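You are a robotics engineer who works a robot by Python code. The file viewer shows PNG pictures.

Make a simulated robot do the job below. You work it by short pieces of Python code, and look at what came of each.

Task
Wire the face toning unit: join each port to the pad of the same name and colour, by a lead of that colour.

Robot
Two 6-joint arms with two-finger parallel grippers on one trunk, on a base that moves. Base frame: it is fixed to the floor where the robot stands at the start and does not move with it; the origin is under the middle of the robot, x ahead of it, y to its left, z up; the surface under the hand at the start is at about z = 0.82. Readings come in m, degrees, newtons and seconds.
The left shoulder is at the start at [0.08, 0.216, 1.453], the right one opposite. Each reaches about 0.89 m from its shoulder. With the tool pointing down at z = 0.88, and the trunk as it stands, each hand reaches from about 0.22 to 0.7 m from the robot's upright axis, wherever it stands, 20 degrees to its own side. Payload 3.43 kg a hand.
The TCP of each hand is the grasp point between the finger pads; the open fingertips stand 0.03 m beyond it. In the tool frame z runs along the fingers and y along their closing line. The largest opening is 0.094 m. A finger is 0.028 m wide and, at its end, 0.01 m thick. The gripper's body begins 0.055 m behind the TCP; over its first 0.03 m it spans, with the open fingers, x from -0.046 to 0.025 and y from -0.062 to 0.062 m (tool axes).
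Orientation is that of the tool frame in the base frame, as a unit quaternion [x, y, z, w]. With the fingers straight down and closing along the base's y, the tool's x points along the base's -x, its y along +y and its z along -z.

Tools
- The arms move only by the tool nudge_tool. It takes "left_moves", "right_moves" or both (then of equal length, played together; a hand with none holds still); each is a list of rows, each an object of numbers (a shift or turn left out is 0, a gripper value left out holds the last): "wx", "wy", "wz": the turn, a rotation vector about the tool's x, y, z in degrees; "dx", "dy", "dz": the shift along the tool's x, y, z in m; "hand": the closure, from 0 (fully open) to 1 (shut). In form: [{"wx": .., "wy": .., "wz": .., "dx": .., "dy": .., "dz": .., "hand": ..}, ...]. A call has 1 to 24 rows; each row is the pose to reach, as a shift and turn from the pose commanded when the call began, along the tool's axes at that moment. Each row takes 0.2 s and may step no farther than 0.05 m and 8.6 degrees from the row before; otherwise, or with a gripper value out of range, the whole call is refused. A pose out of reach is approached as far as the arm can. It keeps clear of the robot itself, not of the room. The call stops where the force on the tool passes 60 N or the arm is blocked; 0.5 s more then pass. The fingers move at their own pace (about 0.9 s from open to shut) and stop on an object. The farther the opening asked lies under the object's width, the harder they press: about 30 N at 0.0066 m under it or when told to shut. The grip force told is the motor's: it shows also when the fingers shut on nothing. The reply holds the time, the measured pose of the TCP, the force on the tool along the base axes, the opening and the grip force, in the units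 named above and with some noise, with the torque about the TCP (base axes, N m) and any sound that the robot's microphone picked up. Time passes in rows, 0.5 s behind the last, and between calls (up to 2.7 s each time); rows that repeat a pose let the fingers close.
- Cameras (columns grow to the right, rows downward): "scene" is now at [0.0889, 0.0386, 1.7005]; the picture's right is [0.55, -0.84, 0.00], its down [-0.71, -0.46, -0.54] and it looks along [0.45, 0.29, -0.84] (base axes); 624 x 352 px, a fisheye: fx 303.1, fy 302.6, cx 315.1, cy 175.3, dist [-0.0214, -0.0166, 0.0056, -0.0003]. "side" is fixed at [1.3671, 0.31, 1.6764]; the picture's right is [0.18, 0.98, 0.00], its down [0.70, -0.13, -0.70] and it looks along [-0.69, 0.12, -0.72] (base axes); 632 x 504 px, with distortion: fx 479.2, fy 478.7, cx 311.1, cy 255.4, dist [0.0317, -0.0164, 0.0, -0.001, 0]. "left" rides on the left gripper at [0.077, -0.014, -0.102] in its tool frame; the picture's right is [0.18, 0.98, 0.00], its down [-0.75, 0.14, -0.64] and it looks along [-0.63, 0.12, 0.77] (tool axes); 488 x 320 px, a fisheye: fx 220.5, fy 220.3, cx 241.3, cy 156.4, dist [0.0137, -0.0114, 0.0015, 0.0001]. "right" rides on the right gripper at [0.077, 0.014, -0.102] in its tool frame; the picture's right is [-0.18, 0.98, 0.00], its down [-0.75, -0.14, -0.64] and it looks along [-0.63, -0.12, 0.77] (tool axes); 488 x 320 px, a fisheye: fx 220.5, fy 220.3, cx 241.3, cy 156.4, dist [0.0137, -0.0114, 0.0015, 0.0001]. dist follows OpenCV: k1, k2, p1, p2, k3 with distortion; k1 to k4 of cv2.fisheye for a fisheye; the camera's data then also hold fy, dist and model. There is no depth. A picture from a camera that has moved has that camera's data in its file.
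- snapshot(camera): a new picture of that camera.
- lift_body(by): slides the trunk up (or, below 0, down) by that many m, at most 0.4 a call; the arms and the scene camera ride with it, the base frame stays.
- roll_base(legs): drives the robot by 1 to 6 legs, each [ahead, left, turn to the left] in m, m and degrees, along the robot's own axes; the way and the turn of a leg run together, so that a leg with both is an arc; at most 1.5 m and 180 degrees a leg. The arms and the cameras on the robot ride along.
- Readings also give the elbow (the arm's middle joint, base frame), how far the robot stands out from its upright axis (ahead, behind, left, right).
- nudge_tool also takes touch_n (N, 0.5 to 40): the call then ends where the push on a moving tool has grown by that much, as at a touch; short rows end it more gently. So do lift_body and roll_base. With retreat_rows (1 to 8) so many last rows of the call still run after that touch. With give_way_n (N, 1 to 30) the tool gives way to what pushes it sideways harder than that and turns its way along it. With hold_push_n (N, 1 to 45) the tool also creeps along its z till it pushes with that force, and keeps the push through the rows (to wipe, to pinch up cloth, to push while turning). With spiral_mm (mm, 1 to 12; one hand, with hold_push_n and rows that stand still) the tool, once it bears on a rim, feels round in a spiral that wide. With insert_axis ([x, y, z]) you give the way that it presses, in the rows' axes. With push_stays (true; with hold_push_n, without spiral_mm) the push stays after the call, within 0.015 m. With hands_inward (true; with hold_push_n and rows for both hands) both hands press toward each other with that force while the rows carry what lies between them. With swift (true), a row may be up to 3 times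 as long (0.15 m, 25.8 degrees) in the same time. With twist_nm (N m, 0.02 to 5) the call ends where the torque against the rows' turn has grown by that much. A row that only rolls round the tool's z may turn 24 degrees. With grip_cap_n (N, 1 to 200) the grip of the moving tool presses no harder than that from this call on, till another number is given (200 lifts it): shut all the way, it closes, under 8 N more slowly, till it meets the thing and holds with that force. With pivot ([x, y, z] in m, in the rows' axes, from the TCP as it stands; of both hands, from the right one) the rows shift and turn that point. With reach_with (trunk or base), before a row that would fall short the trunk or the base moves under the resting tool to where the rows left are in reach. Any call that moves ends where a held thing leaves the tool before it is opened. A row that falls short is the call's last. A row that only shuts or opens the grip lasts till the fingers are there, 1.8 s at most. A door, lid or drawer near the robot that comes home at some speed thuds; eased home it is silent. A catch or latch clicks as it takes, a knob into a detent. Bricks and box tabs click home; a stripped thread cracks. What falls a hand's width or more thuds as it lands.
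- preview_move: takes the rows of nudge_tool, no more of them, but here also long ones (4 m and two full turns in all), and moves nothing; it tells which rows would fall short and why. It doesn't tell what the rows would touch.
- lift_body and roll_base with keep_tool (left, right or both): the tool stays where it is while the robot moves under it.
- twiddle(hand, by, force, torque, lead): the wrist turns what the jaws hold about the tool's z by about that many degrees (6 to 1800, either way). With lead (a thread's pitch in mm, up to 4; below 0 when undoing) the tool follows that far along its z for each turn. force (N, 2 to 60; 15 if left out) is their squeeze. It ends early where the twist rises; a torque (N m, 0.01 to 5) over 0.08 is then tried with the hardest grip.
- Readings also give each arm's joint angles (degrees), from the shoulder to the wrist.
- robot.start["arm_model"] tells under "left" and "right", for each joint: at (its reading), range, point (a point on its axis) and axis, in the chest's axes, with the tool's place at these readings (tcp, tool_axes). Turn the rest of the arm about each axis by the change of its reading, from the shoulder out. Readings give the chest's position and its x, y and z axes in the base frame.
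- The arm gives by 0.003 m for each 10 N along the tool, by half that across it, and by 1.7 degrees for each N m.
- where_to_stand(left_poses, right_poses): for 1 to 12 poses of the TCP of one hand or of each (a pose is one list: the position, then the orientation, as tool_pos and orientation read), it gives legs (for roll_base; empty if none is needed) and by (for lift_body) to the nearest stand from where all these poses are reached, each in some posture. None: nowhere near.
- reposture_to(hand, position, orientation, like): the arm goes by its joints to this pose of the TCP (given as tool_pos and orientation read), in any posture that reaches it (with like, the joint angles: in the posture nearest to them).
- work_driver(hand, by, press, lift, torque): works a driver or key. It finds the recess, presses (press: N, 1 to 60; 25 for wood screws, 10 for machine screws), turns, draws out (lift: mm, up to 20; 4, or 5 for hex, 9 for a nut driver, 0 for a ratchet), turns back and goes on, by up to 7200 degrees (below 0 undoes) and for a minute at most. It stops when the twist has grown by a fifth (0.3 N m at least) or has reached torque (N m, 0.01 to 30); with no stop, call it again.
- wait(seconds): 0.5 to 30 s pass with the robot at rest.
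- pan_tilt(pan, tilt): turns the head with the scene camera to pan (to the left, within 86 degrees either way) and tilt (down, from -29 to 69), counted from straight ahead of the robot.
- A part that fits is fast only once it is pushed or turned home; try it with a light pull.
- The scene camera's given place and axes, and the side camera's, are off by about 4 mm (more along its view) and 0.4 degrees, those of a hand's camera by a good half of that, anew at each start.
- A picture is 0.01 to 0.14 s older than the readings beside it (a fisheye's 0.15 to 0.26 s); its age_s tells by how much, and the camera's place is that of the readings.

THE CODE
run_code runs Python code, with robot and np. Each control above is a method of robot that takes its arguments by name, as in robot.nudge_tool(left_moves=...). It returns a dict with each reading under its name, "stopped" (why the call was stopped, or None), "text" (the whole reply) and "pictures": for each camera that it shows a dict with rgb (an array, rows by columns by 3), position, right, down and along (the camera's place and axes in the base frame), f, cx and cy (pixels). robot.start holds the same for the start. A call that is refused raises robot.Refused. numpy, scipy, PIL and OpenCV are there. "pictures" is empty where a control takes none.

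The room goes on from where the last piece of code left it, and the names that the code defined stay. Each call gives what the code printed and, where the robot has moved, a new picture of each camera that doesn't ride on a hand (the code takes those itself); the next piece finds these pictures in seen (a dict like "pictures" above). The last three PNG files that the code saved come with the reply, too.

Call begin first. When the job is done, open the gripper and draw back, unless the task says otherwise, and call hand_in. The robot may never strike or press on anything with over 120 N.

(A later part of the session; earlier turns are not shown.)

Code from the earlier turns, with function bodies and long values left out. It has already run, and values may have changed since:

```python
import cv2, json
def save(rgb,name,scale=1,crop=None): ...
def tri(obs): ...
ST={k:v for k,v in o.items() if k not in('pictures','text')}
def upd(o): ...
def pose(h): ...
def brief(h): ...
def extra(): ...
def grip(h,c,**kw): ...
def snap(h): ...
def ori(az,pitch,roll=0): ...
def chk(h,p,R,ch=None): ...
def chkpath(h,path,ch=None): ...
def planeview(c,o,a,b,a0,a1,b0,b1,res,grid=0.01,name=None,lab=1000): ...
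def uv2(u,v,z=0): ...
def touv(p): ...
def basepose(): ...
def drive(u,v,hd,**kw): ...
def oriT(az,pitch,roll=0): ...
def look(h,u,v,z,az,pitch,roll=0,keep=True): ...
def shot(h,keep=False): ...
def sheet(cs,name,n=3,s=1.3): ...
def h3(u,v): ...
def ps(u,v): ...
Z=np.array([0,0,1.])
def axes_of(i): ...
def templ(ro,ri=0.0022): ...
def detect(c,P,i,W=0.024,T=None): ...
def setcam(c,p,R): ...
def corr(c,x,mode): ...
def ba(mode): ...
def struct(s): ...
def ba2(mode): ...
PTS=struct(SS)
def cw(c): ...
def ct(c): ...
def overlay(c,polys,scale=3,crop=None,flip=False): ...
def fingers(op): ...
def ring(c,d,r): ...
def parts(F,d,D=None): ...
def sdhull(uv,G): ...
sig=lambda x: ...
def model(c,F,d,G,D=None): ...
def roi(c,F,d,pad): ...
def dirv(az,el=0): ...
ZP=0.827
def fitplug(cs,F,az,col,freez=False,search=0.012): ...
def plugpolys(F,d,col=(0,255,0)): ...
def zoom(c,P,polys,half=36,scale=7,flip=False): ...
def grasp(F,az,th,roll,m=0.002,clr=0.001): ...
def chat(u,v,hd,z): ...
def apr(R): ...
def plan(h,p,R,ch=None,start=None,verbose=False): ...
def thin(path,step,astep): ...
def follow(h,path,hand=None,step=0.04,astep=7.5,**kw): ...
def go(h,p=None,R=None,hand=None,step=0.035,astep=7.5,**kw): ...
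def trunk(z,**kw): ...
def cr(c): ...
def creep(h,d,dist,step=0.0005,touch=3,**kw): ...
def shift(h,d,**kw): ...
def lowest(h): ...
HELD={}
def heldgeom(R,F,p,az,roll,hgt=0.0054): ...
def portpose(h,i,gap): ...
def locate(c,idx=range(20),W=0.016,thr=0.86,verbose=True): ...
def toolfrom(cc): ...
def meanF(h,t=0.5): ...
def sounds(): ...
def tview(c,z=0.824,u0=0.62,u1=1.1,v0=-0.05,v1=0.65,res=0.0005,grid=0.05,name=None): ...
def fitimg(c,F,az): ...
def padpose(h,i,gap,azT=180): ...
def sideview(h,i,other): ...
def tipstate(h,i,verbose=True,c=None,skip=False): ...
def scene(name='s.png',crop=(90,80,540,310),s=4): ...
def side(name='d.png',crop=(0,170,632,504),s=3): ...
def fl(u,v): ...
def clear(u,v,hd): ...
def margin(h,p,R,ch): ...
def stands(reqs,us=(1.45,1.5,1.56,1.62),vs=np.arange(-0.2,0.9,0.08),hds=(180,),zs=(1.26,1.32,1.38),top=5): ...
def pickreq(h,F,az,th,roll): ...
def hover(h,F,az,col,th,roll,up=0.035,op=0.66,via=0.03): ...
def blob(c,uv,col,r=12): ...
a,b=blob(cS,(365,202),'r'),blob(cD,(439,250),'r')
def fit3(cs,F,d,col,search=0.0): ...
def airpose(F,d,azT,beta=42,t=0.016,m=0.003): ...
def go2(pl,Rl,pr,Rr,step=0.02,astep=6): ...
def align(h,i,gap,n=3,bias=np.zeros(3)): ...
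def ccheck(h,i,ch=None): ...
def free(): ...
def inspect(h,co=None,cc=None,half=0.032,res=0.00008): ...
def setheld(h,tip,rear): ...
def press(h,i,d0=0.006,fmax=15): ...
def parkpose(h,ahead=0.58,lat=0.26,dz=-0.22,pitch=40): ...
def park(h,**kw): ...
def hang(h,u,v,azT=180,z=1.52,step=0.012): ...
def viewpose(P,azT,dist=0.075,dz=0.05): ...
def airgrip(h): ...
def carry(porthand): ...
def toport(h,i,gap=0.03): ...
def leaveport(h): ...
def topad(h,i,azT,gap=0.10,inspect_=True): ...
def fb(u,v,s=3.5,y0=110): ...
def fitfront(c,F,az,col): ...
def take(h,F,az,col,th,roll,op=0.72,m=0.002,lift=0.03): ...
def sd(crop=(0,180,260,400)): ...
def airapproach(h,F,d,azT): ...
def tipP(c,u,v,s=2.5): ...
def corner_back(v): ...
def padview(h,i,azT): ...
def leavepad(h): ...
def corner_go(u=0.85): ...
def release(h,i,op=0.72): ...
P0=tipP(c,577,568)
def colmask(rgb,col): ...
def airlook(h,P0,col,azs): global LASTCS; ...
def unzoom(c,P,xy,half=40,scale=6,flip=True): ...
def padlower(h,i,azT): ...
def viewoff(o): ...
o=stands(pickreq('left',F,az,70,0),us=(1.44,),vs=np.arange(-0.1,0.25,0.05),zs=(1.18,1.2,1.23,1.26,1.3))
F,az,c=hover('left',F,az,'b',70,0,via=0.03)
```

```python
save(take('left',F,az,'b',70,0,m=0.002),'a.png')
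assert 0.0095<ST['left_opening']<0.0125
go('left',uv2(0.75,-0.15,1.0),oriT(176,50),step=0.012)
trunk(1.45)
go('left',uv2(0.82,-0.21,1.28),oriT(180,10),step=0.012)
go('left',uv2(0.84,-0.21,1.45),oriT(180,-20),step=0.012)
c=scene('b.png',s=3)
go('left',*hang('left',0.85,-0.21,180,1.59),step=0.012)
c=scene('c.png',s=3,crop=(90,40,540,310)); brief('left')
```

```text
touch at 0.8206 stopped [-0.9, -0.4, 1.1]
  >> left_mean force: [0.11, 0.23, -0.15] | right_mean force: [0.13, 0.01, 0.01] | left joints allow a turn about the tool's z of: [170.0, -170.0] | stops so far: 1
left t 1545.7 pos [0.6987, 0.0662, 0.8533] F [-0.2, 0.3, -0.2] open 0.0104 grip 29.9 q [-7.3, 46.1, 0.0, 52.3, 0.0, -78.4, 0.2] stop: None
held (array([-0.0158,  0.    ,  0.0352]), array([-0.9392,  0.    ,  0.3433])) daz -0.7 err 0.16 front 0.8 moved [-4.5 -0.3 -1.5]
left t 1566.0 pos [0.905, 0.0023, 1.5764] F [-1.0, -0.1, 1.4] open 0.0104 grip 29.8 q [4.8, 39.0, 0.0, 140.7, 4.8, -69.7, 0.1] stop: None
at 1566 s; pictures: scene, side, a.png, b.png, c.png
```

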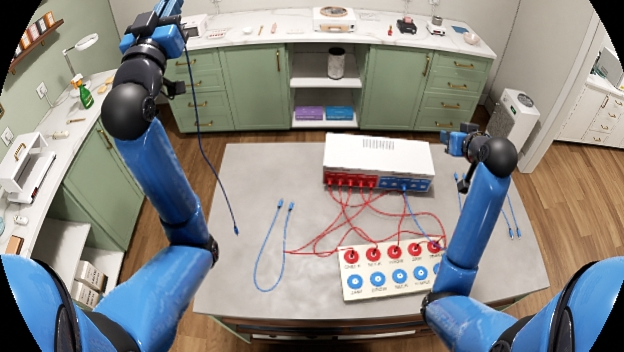

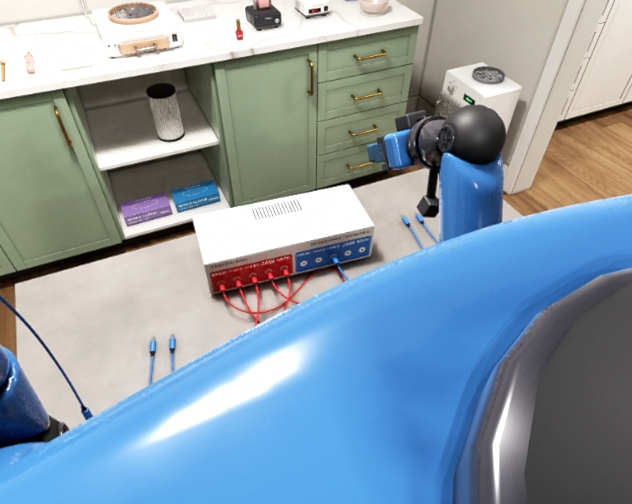

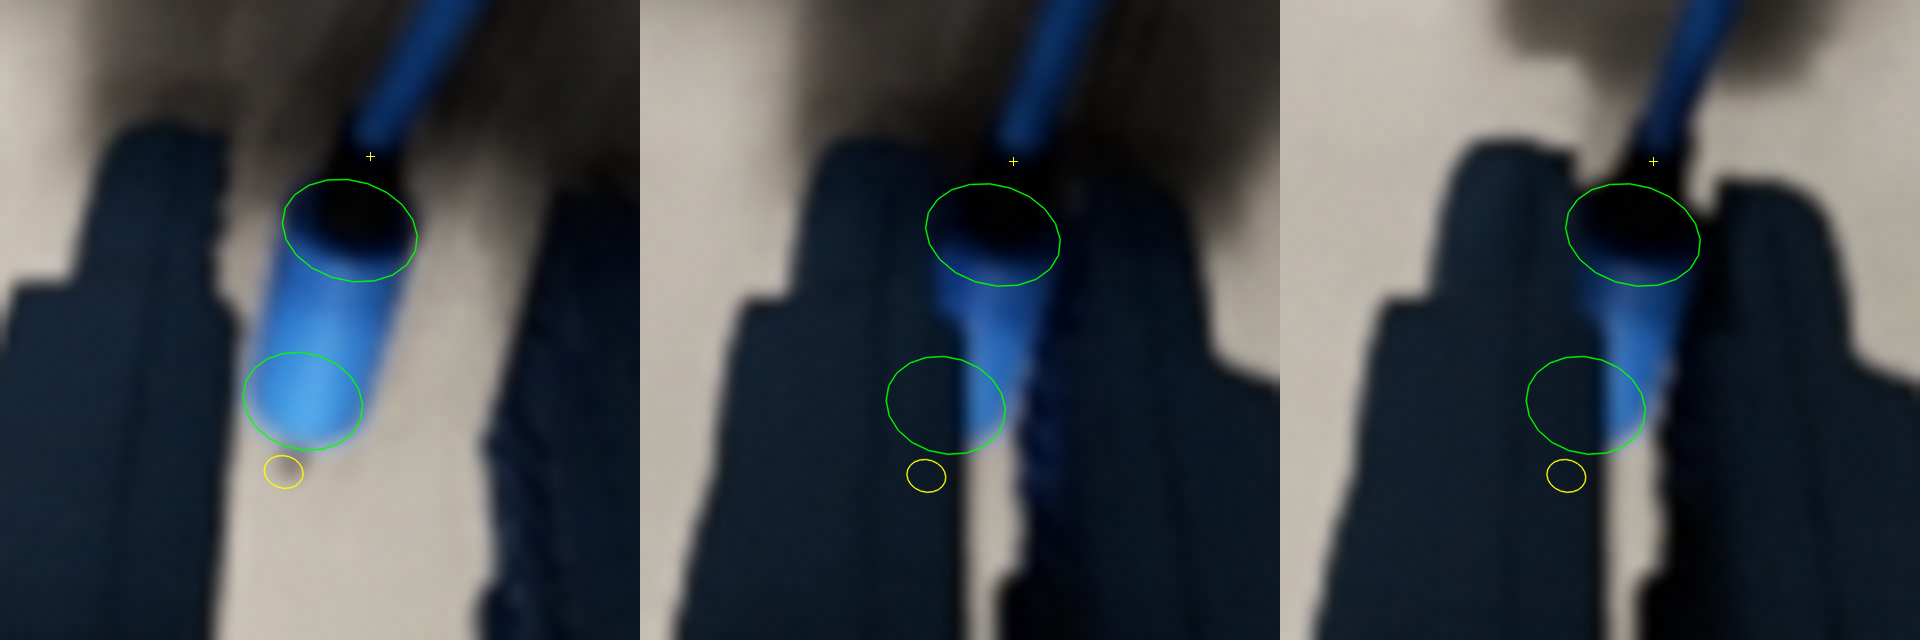

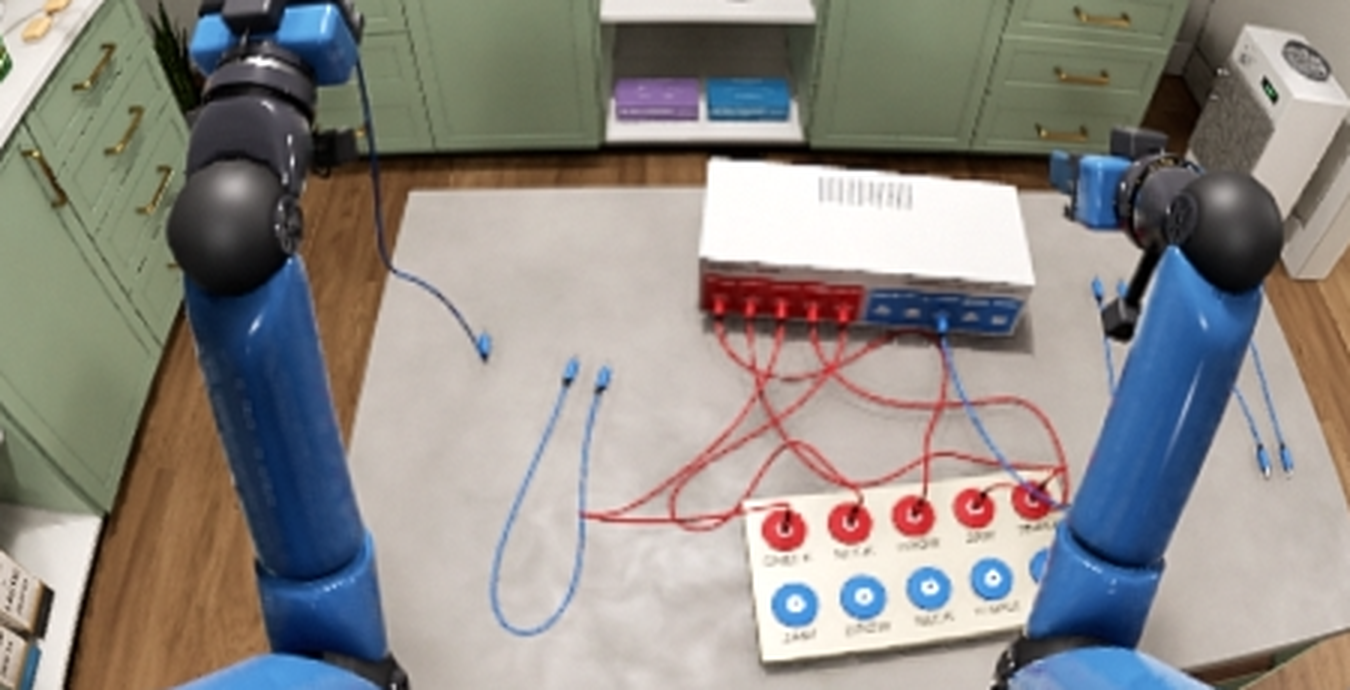

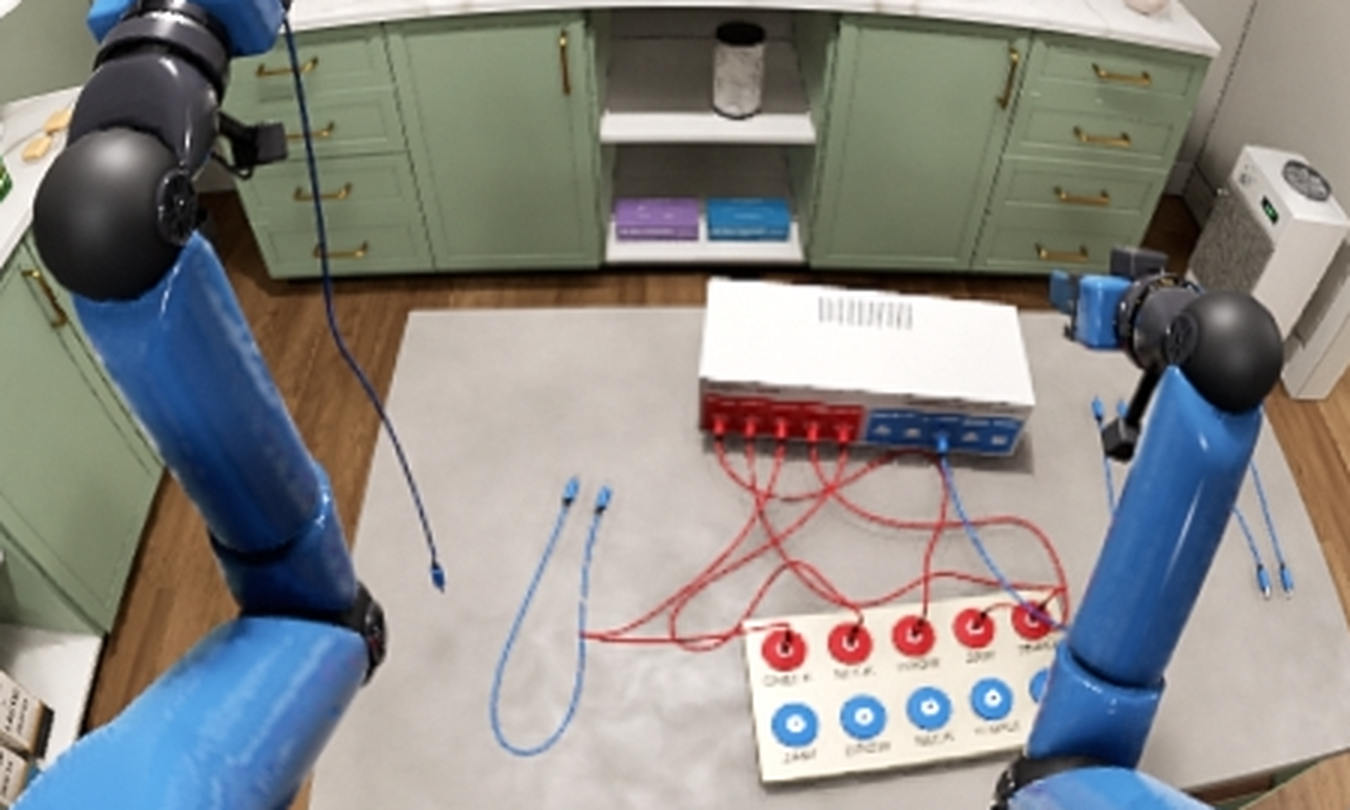

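```python
def standplug():
    global P0,c
    drive(1.62,0.0,180)
    go('left',*hang('left',1.03,-0.14,180,1.60),step=0.01)
    go('left',*hang('left',1.04,0.02,180,1.59),step=0.01)
    upd(robot.wait(seconds=2))
    go('left',*hang('left',1.04,0.02,180,1.519),step=0.006)
    P0=uv2(1.04,0.02,0.847)
    go('right',*viewpose(P0+Z*0.10,190,0.12),hand=0.0)
    go('right',*viewpose(P0,190,0.09),step=0.02)
    c=shot('right'); save(c['rgb'][::-1,::-1],'a.png',2.5)
standplug()
```

```text
>> stops so far: 1
base [  1.62   -0.002 179.974] odo [1.5743, 0.3811, -166.7] chest [1.5754, 0.3792, 1.4487] stop None
at 1590 s; pictures: scene, side, a.png
```

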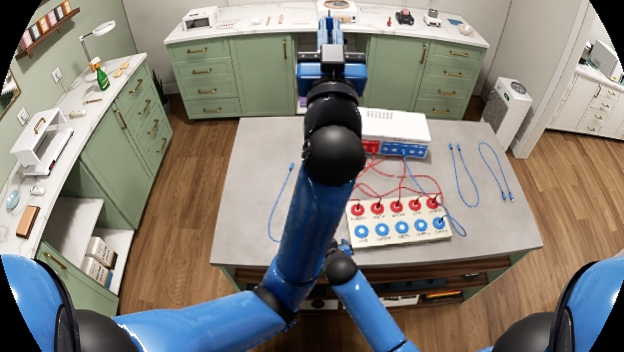

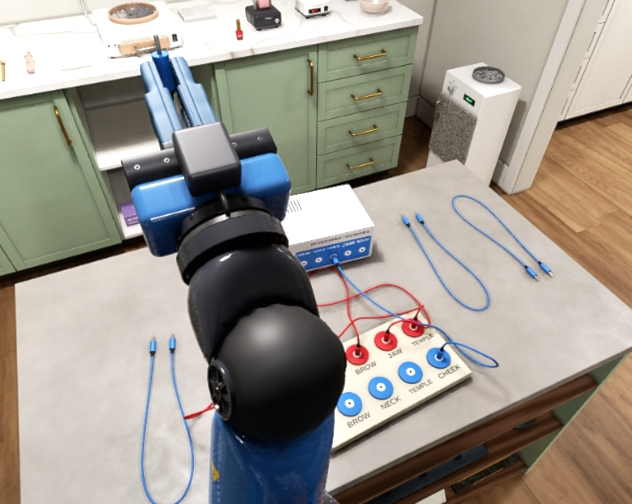

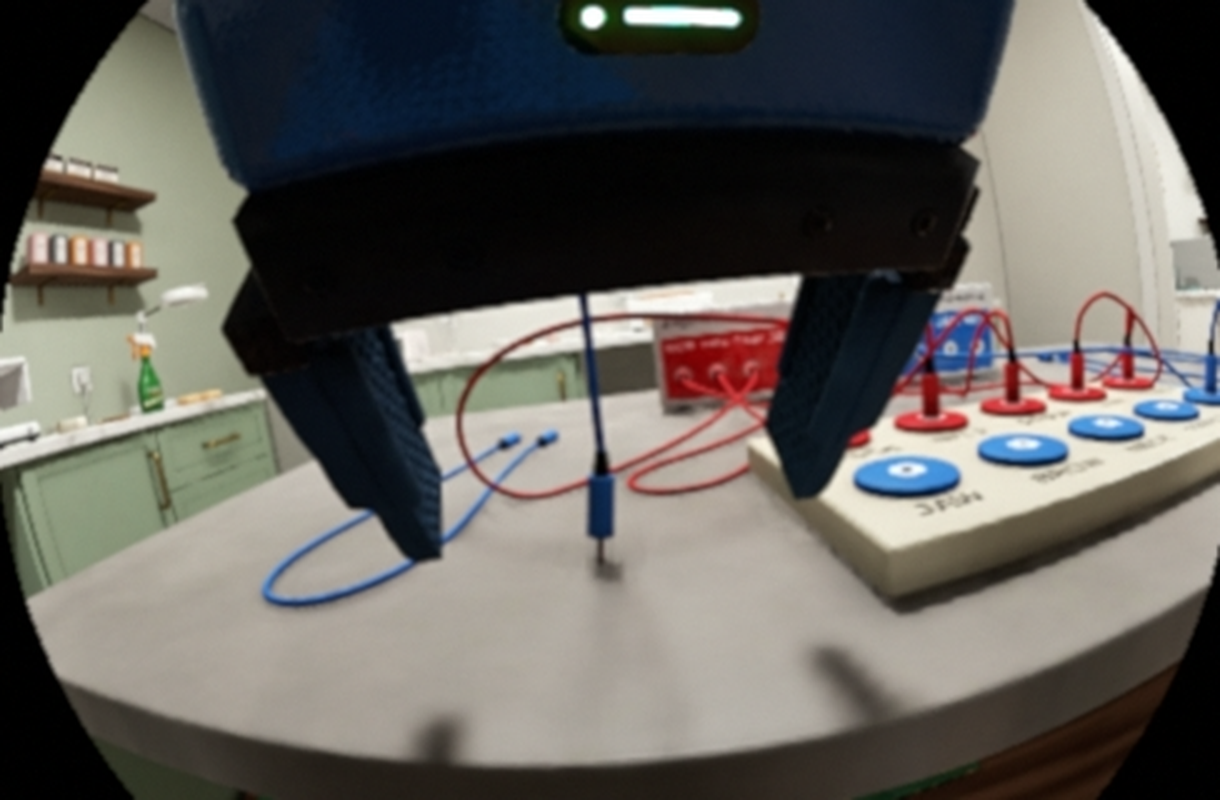

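```python
P0=tipP(c,601,563); print(touv(P0))
F,d,im=airlook('right',P0,'B',(160,205))
save(im,'a.png')
if abs(F[2]-0.834)<0.003 and d[2]<-0.93: save(airapproach('right',F-Z*0.0008,d,185),'b.png')
```

```text
[1.0348 0.0168 0.847 ]
[1.0337 0.021  0.847 ] [array([-0.9, -2.8]), array([0. , 2.9])]
F [1.0344 0.0183 0.8352] d [ 0.1518 -0.1624 -0.975 ] err 0.14
at 1598 s; pictures: scene, side, a.png, b.png
```

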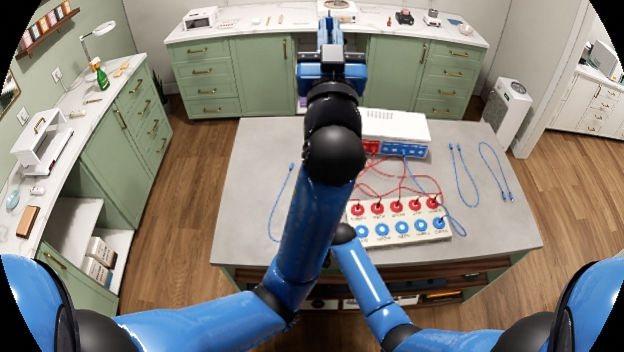

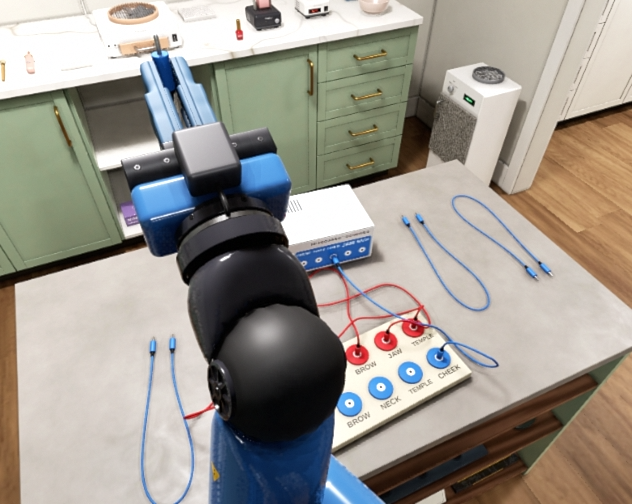

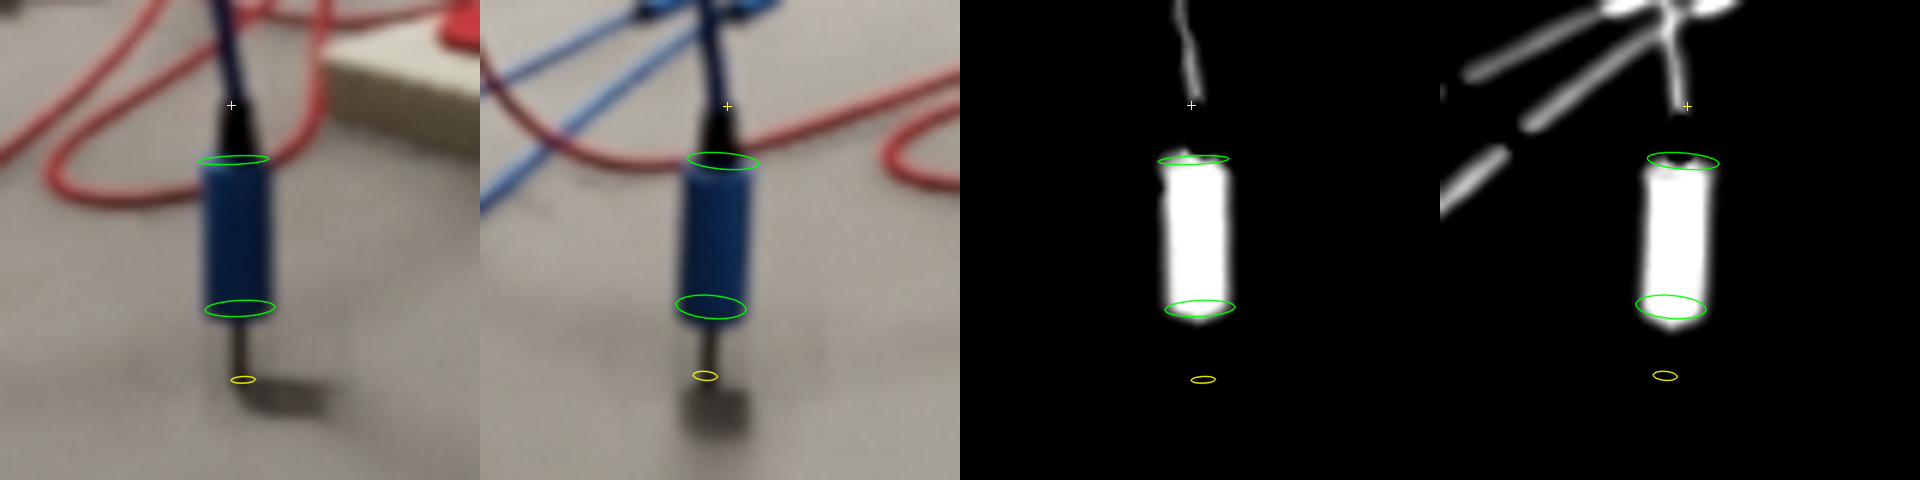

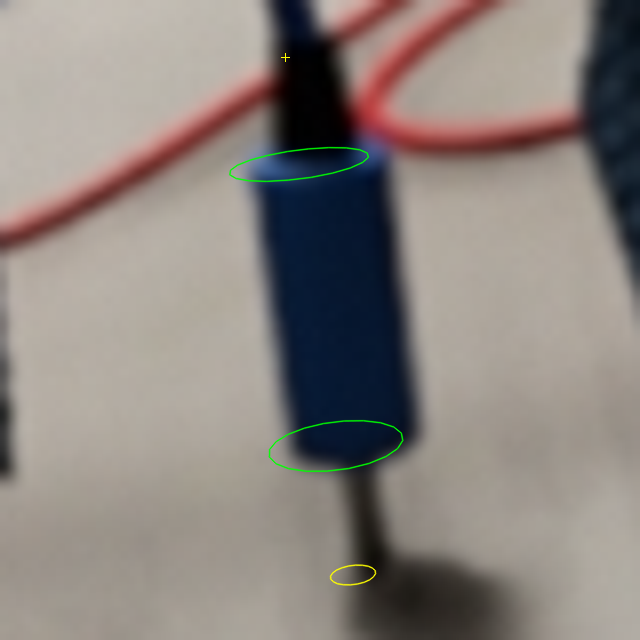

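```python
c3=shot('right'); c3w=cw(c3); c3w['position']=(c3w['position']+cr(c3)['position'])/2
C0=F-d*0.012; f,dt=HELD['right']
obsT=[(c,unzoom(c,C0,xy)) for c,xy in zip(LASTCS,[(239,381),(229,386)])]+[(c3w,unzoom(ct(c3),f-dt*0.012,(377,562),40,8))]
obsB=[(c,unzoom(c,C0,xy)) for c,xy in zip(LASTCS,[(236,102),(239,110)])]+[(c3w,unzoom(ct(c3),f-dt*0.012,(302,42),40,8))]
T,e1=tri(obsT); Bt,e2=tri(obsB); d2=(T-Bt)/np.linalg.norm(T-Bt)
print(touv(T),e1,touv(Bt),e2,np.linalg.norm(T-Bt),touv(d2))
F3,d3,e=fit3(LASTCS+[c3w],F,d,'B'); print(touv(F3),touv(d3),e, touv(T-d2*0.013))
```

```text
[1.0348 0.0164 0.8211] [array([-0.2, -0.8]), array([-0. ,  0.9]), array([-0.1, -0.1])] [1.0323 0.0234 0.869 ] [array([-0.1, -0.6]), array([0.1, 0.4]), array([-0.2,  0.4])] 0.048478832715810015 [ 0.0522 -0.1444 -0.9881]
[1.0346 0.0181 0.835 ] [ 0.1837 -0.1599 -0.9699] 0.1624634433423076 [1.0341 0.0183 0.834 ]
at 1598 s; pictures: scene, side
```

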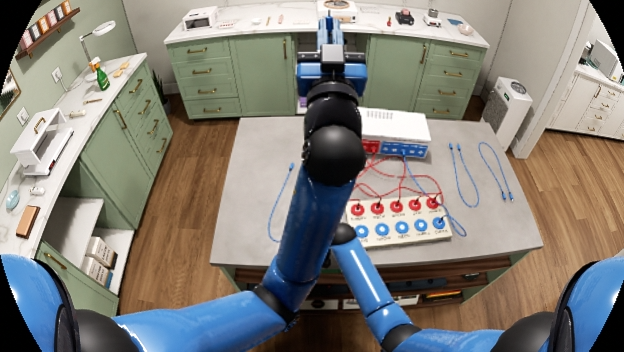

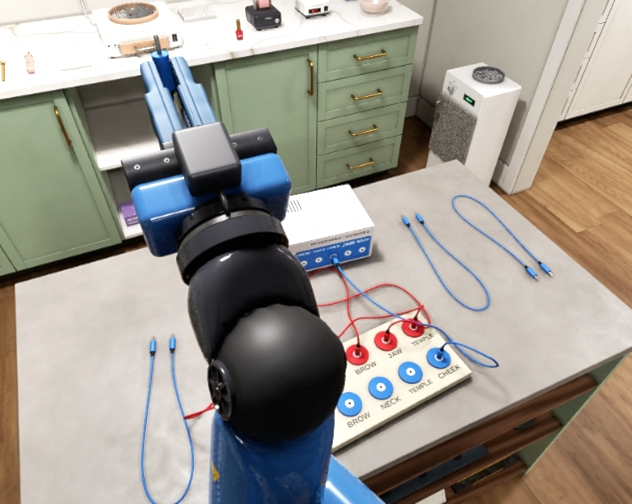

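```python
F=T-d2*0.013; d=d2
p,R,f,dt,fw=airpose(F,d,185,43,0.018,0.0035); go('right',p,R,step=0.005); go('right',p,R,step=0.005); HELD['right']=(f,dt)
c=shot('right'); save(zoom(ct(c),f-dt*0.012,plugpolys(f,dt),40,8,True),'a.png'); print((pose('right')[0]-p)*1000)
```

```text
[-1.4649 -1.5374 -1.9555]
at 1600 s; pictures: scene, side, a.png
```

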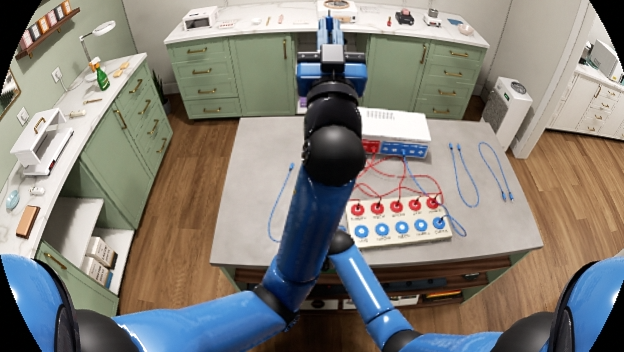

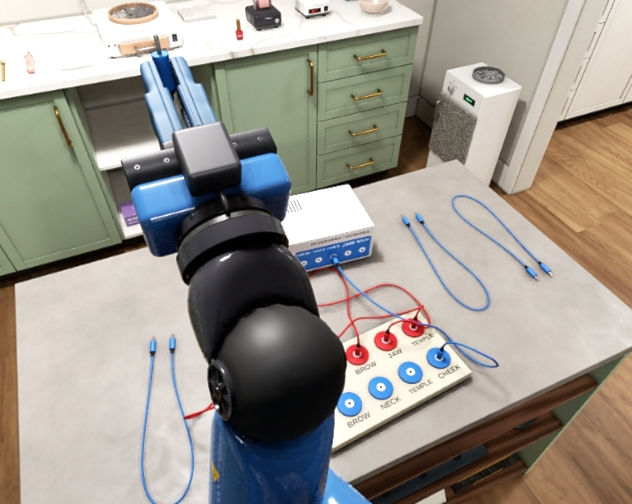

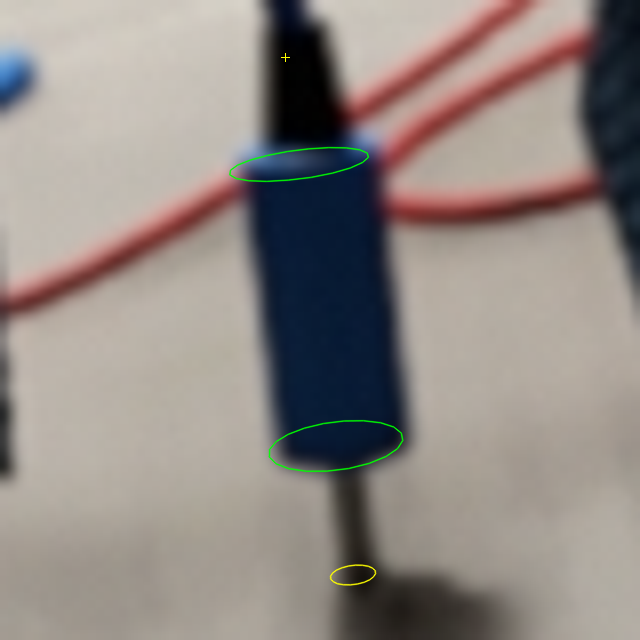

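```python
save(airgrip('right'),'a.png',0.8)
def carry2():
    go('right',pose('right')[0]+Z*0.22,step=0.025)
    pr,Rr=parkpose('right',0.62,0.17,-0.17,40); a=apr(Rr); Rr=ori(a[0]+12,40)
    go2(*parkpose('left',0.62,0.08,-0.08,20),pr,Rr)
carry2()
print(np.round(touv(PTS[6]),3)); ccheck('left',6,chat(1.44,0.41,180,1.25))
drive(1.58,0.41,180); drive(1.44,0.41,180)
c=scene('b.png',s=3,crop=(90,40,540,310))
```

```text
>> left_mean force: [0.12, -0.28, -0.23] | right_mean force: [-0.13, 0.05, 0.05] | right joints allow a turn about the tool's z of: [140.0, -190.0] | stops so far: 1
right t 1602.2 pos [1.0134, 0.2701, 0.8681] F [-1.4, 0.3, 0.1] open 0.0108 grip 29.8 q [-23.2, 6.7, 0.0, 77.0, -8.0, -42.6, 24.9] stop: None
[0.687 0.316 0.859]
at depth (np.float64(27.3), array([-11.,  45.,   0.,  63.,  -2., -88.,   5.])) hover (np.float64(17.3), array([-12.,  33.,   0.,  85.,  -2., -98.,   6.]))
  >> stops so far: 1
base [   1.581    0.412 -179.956] odo [1.4406, 0.7675, -166.4] chest [1.4397, 0.7722, 1.4493] stop None
  >> stops so far: 1
base [  1.441   0.41  179.957] odo [1.3026, 0.7405, -166.7] chest [1.3046, 0.737, 1.4479] stop None
at 1614 s; pictures: scene, side, a.png, b.png
```

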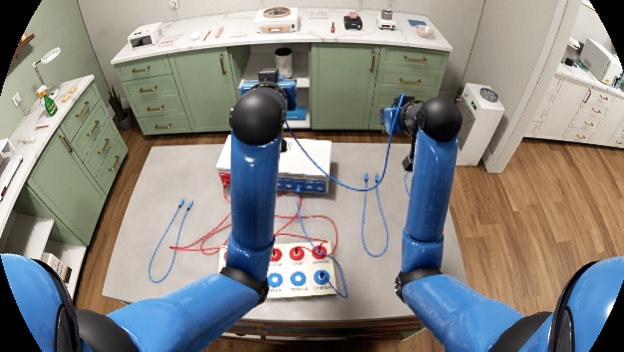

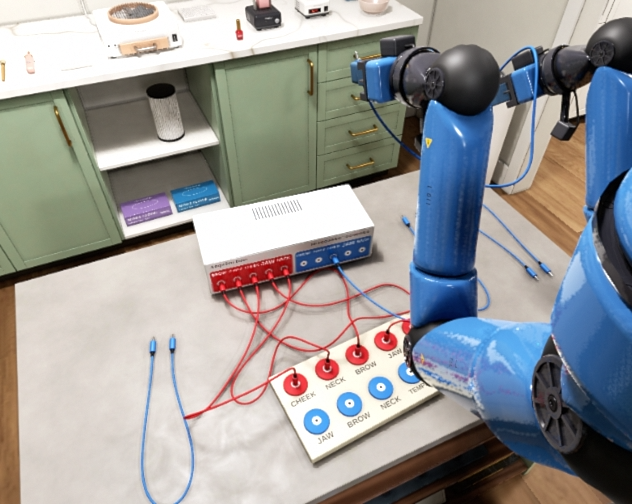

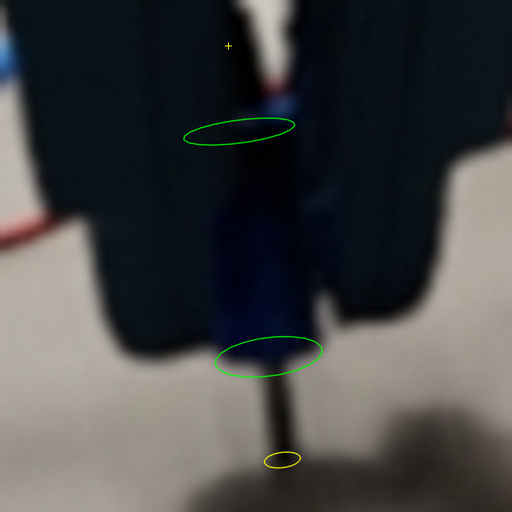

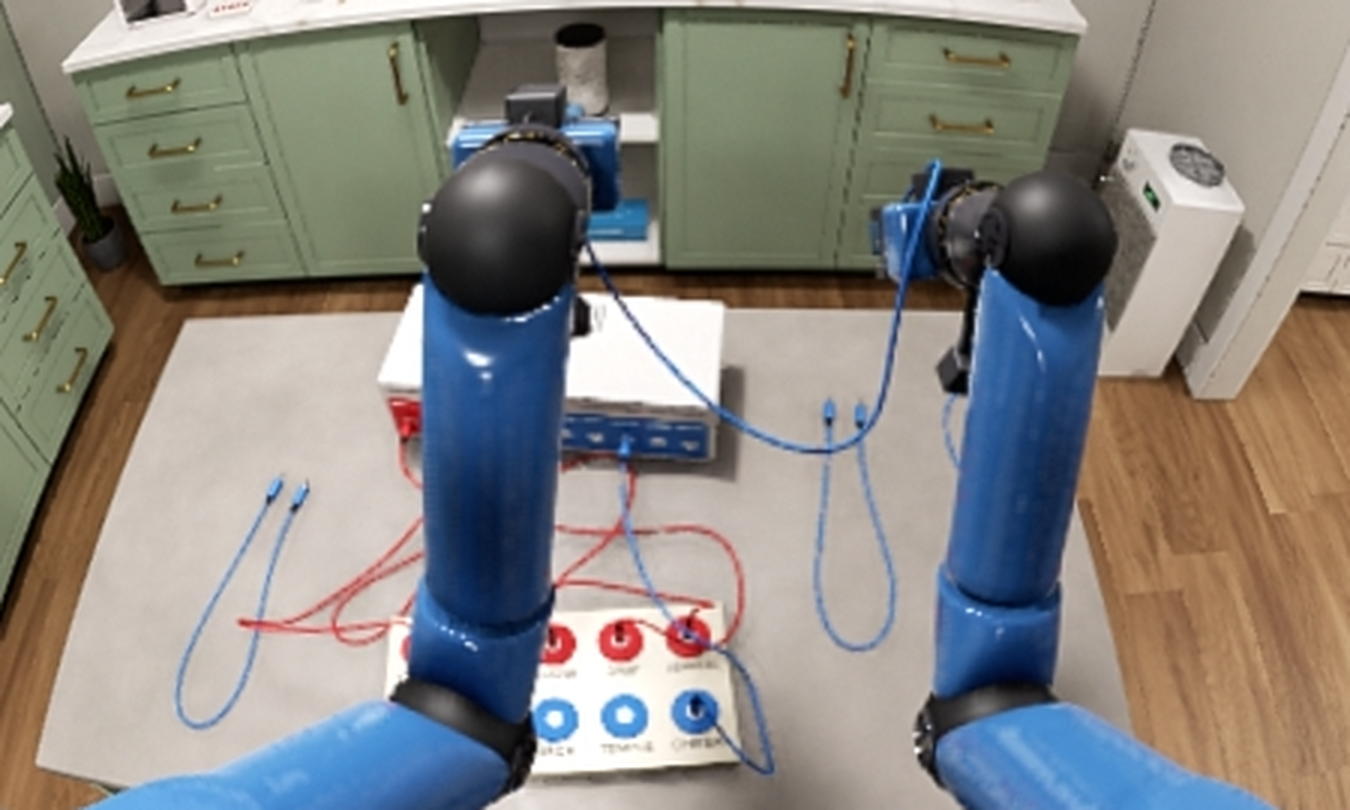

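```python
trunk(1.25)
save(toport('left',6),'a.png',0.9); print(meanF('left'))
```

```text
at depth (np.float64(27.8), array([-11.,  45.,   0.,  63.,  -2., -87.,   5.])) hover (np.float64(17.8), array([-12.,  33.,   0.,  85.,  -2., -97.,   6.]))
sockets [8, 9] shift mm [0.6 0.6 0.1] rms px 0.04
gap 30.4 lateral [-0.1  0.4 -0.9] tilt 0.2
[-0.16  0.12  0.05]
at 1624 s; pictures: scene, side, a.png
```

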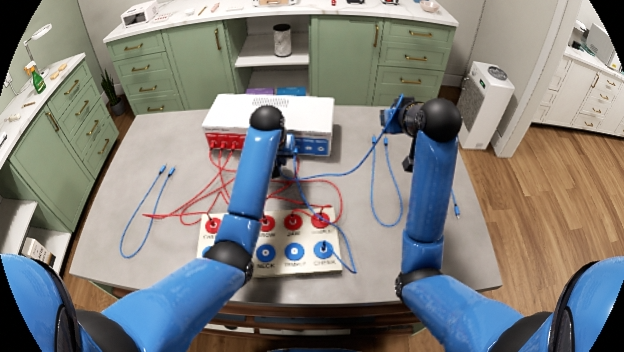

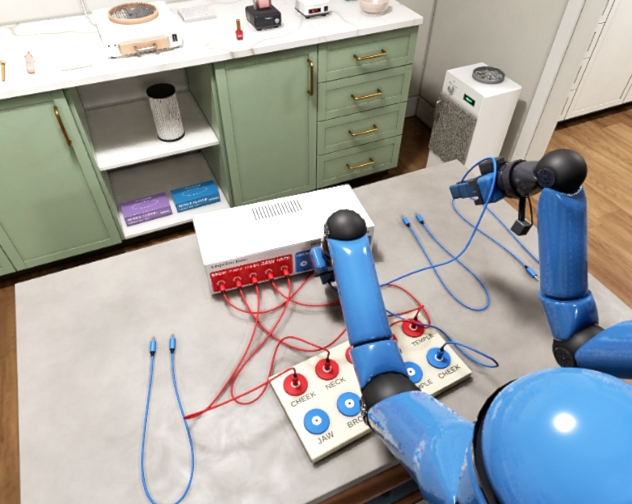

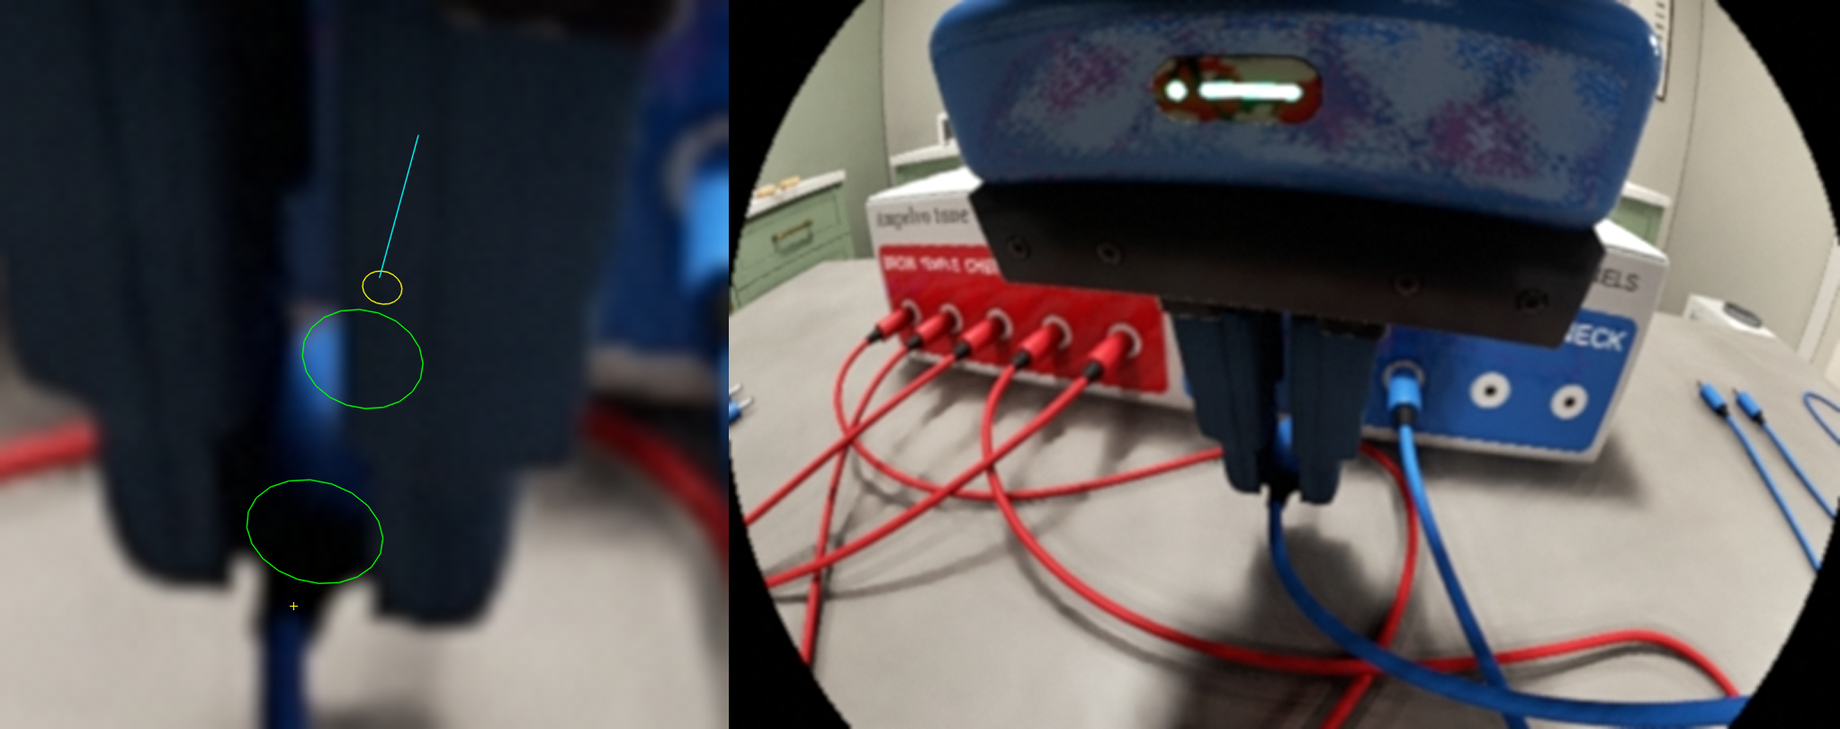

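```python
align('left',6,0.006,3)
ok=press('left',6)
c=shot('left'); save(c['rgb'][::-1,::-1],'a.png',2)
```

```text
sockets [8, 9] shift mm [0.5 0.6 0.3] rms px 0.05
gap 30.3 lateral [-0.1  0.4 -0.7] tilt 0.2
sockets [8, 9] shift mm [ 0.5  0.2 -0.3] rms px 0.02
gap 5.6 lateral [ 0.1 -0.5  0.2] tilt 0.2
sockets [8, 9] shift mm [0.2 0.2 0.4] rms px 0.03
gap 6.4 lateral [-0.1  0.6 -0.4] tilt 0.2
  enter gap -3.0 Fn 1.3 side [-0.3  1.9 -0.8]  []
  push gap -8.9 Fn 8.3 side [-0.1  1.   0.9]  []
  push gap -13.3 Fn 5.3 side [-0.1  0.8  0.1] touch ['heard: snap']
  ease gap -13.5 Fn 1.5 side [-0.   0.3 -1.6]  []
  ease gap -13.3 Fn -1.3 side [ 0.  -0.1 -1.4]  []
  ease gap -13.4 Fn -4.5 side [ 0.  -0.2 -1.4]  []
HOLDS
at 1649 s; pictures: scene, side, a.png
```

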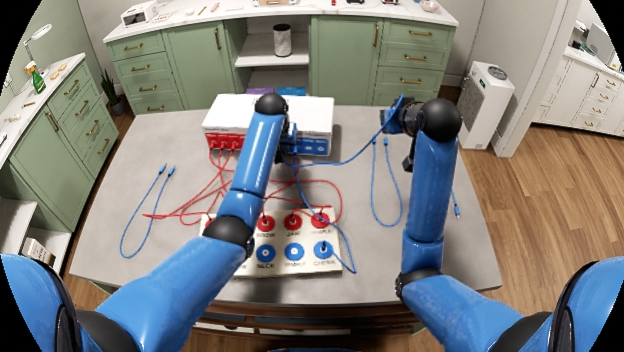

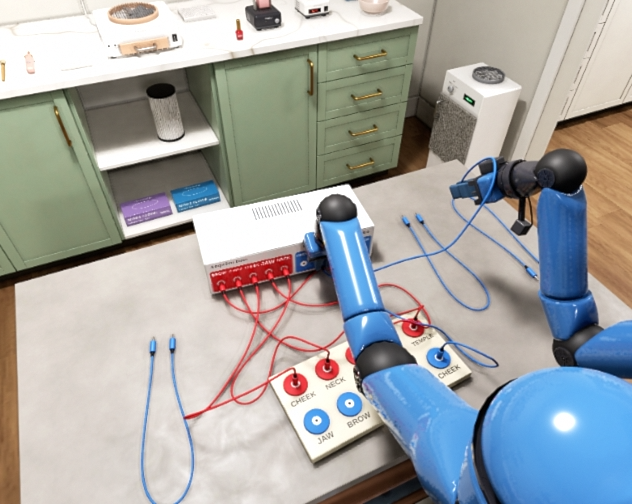

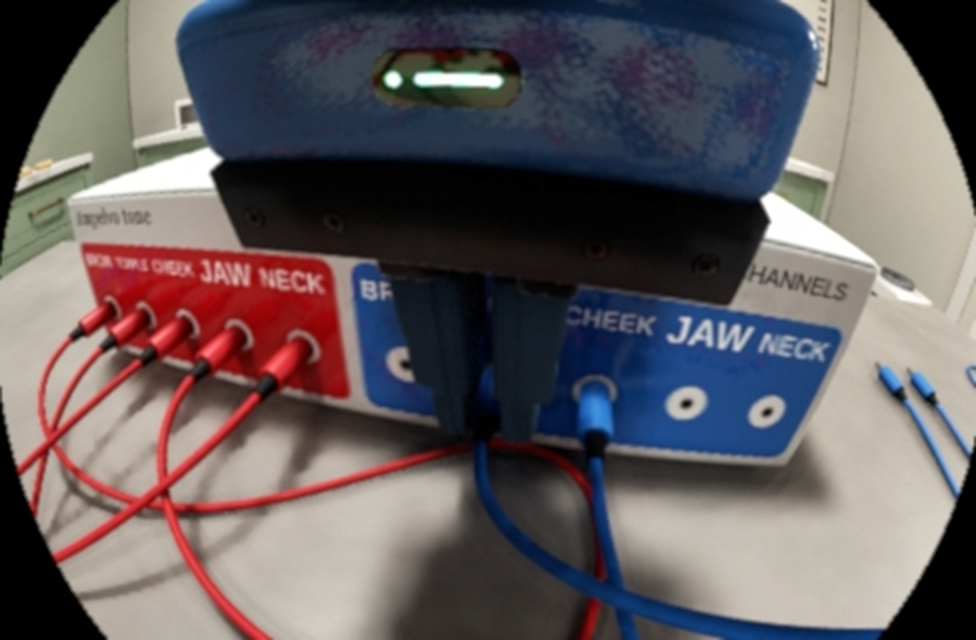

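```python
save(release('left',6,0.78),'a.png',0.8)
leaveport('left')
park('left',ahead=0.64,lat=0.30,dz=-0.14,pitch=35)
go('right',uv2(0.80,0.58,1.02),oriT(185,48),step=0.012)
trunk(1.35); drive(1.55,0.22,180)
print(touv(pose('right')[0]),meanF('right'))
go('right',uv2(0.90,0.42,1.08),oriT(150,47),step=0.012)
c=scene('b.png',s=5,crop=(220,80,510,280)); c=side('c.png',crop=(270,150,570,400),s=4)
```

```text
released 6 []
  >> stops so far: 1
base [   1.547    0.224 -179.974] odo [1.4534, 0.5798, -166.4] chest [1.4507, 0.5814, 1.3497] stop None
[0.907  0.394  1.1161] [-0.39 -0.07 -0.37]
at 1664 s; pictures: scene, side, a.png, b.png, c.png
```

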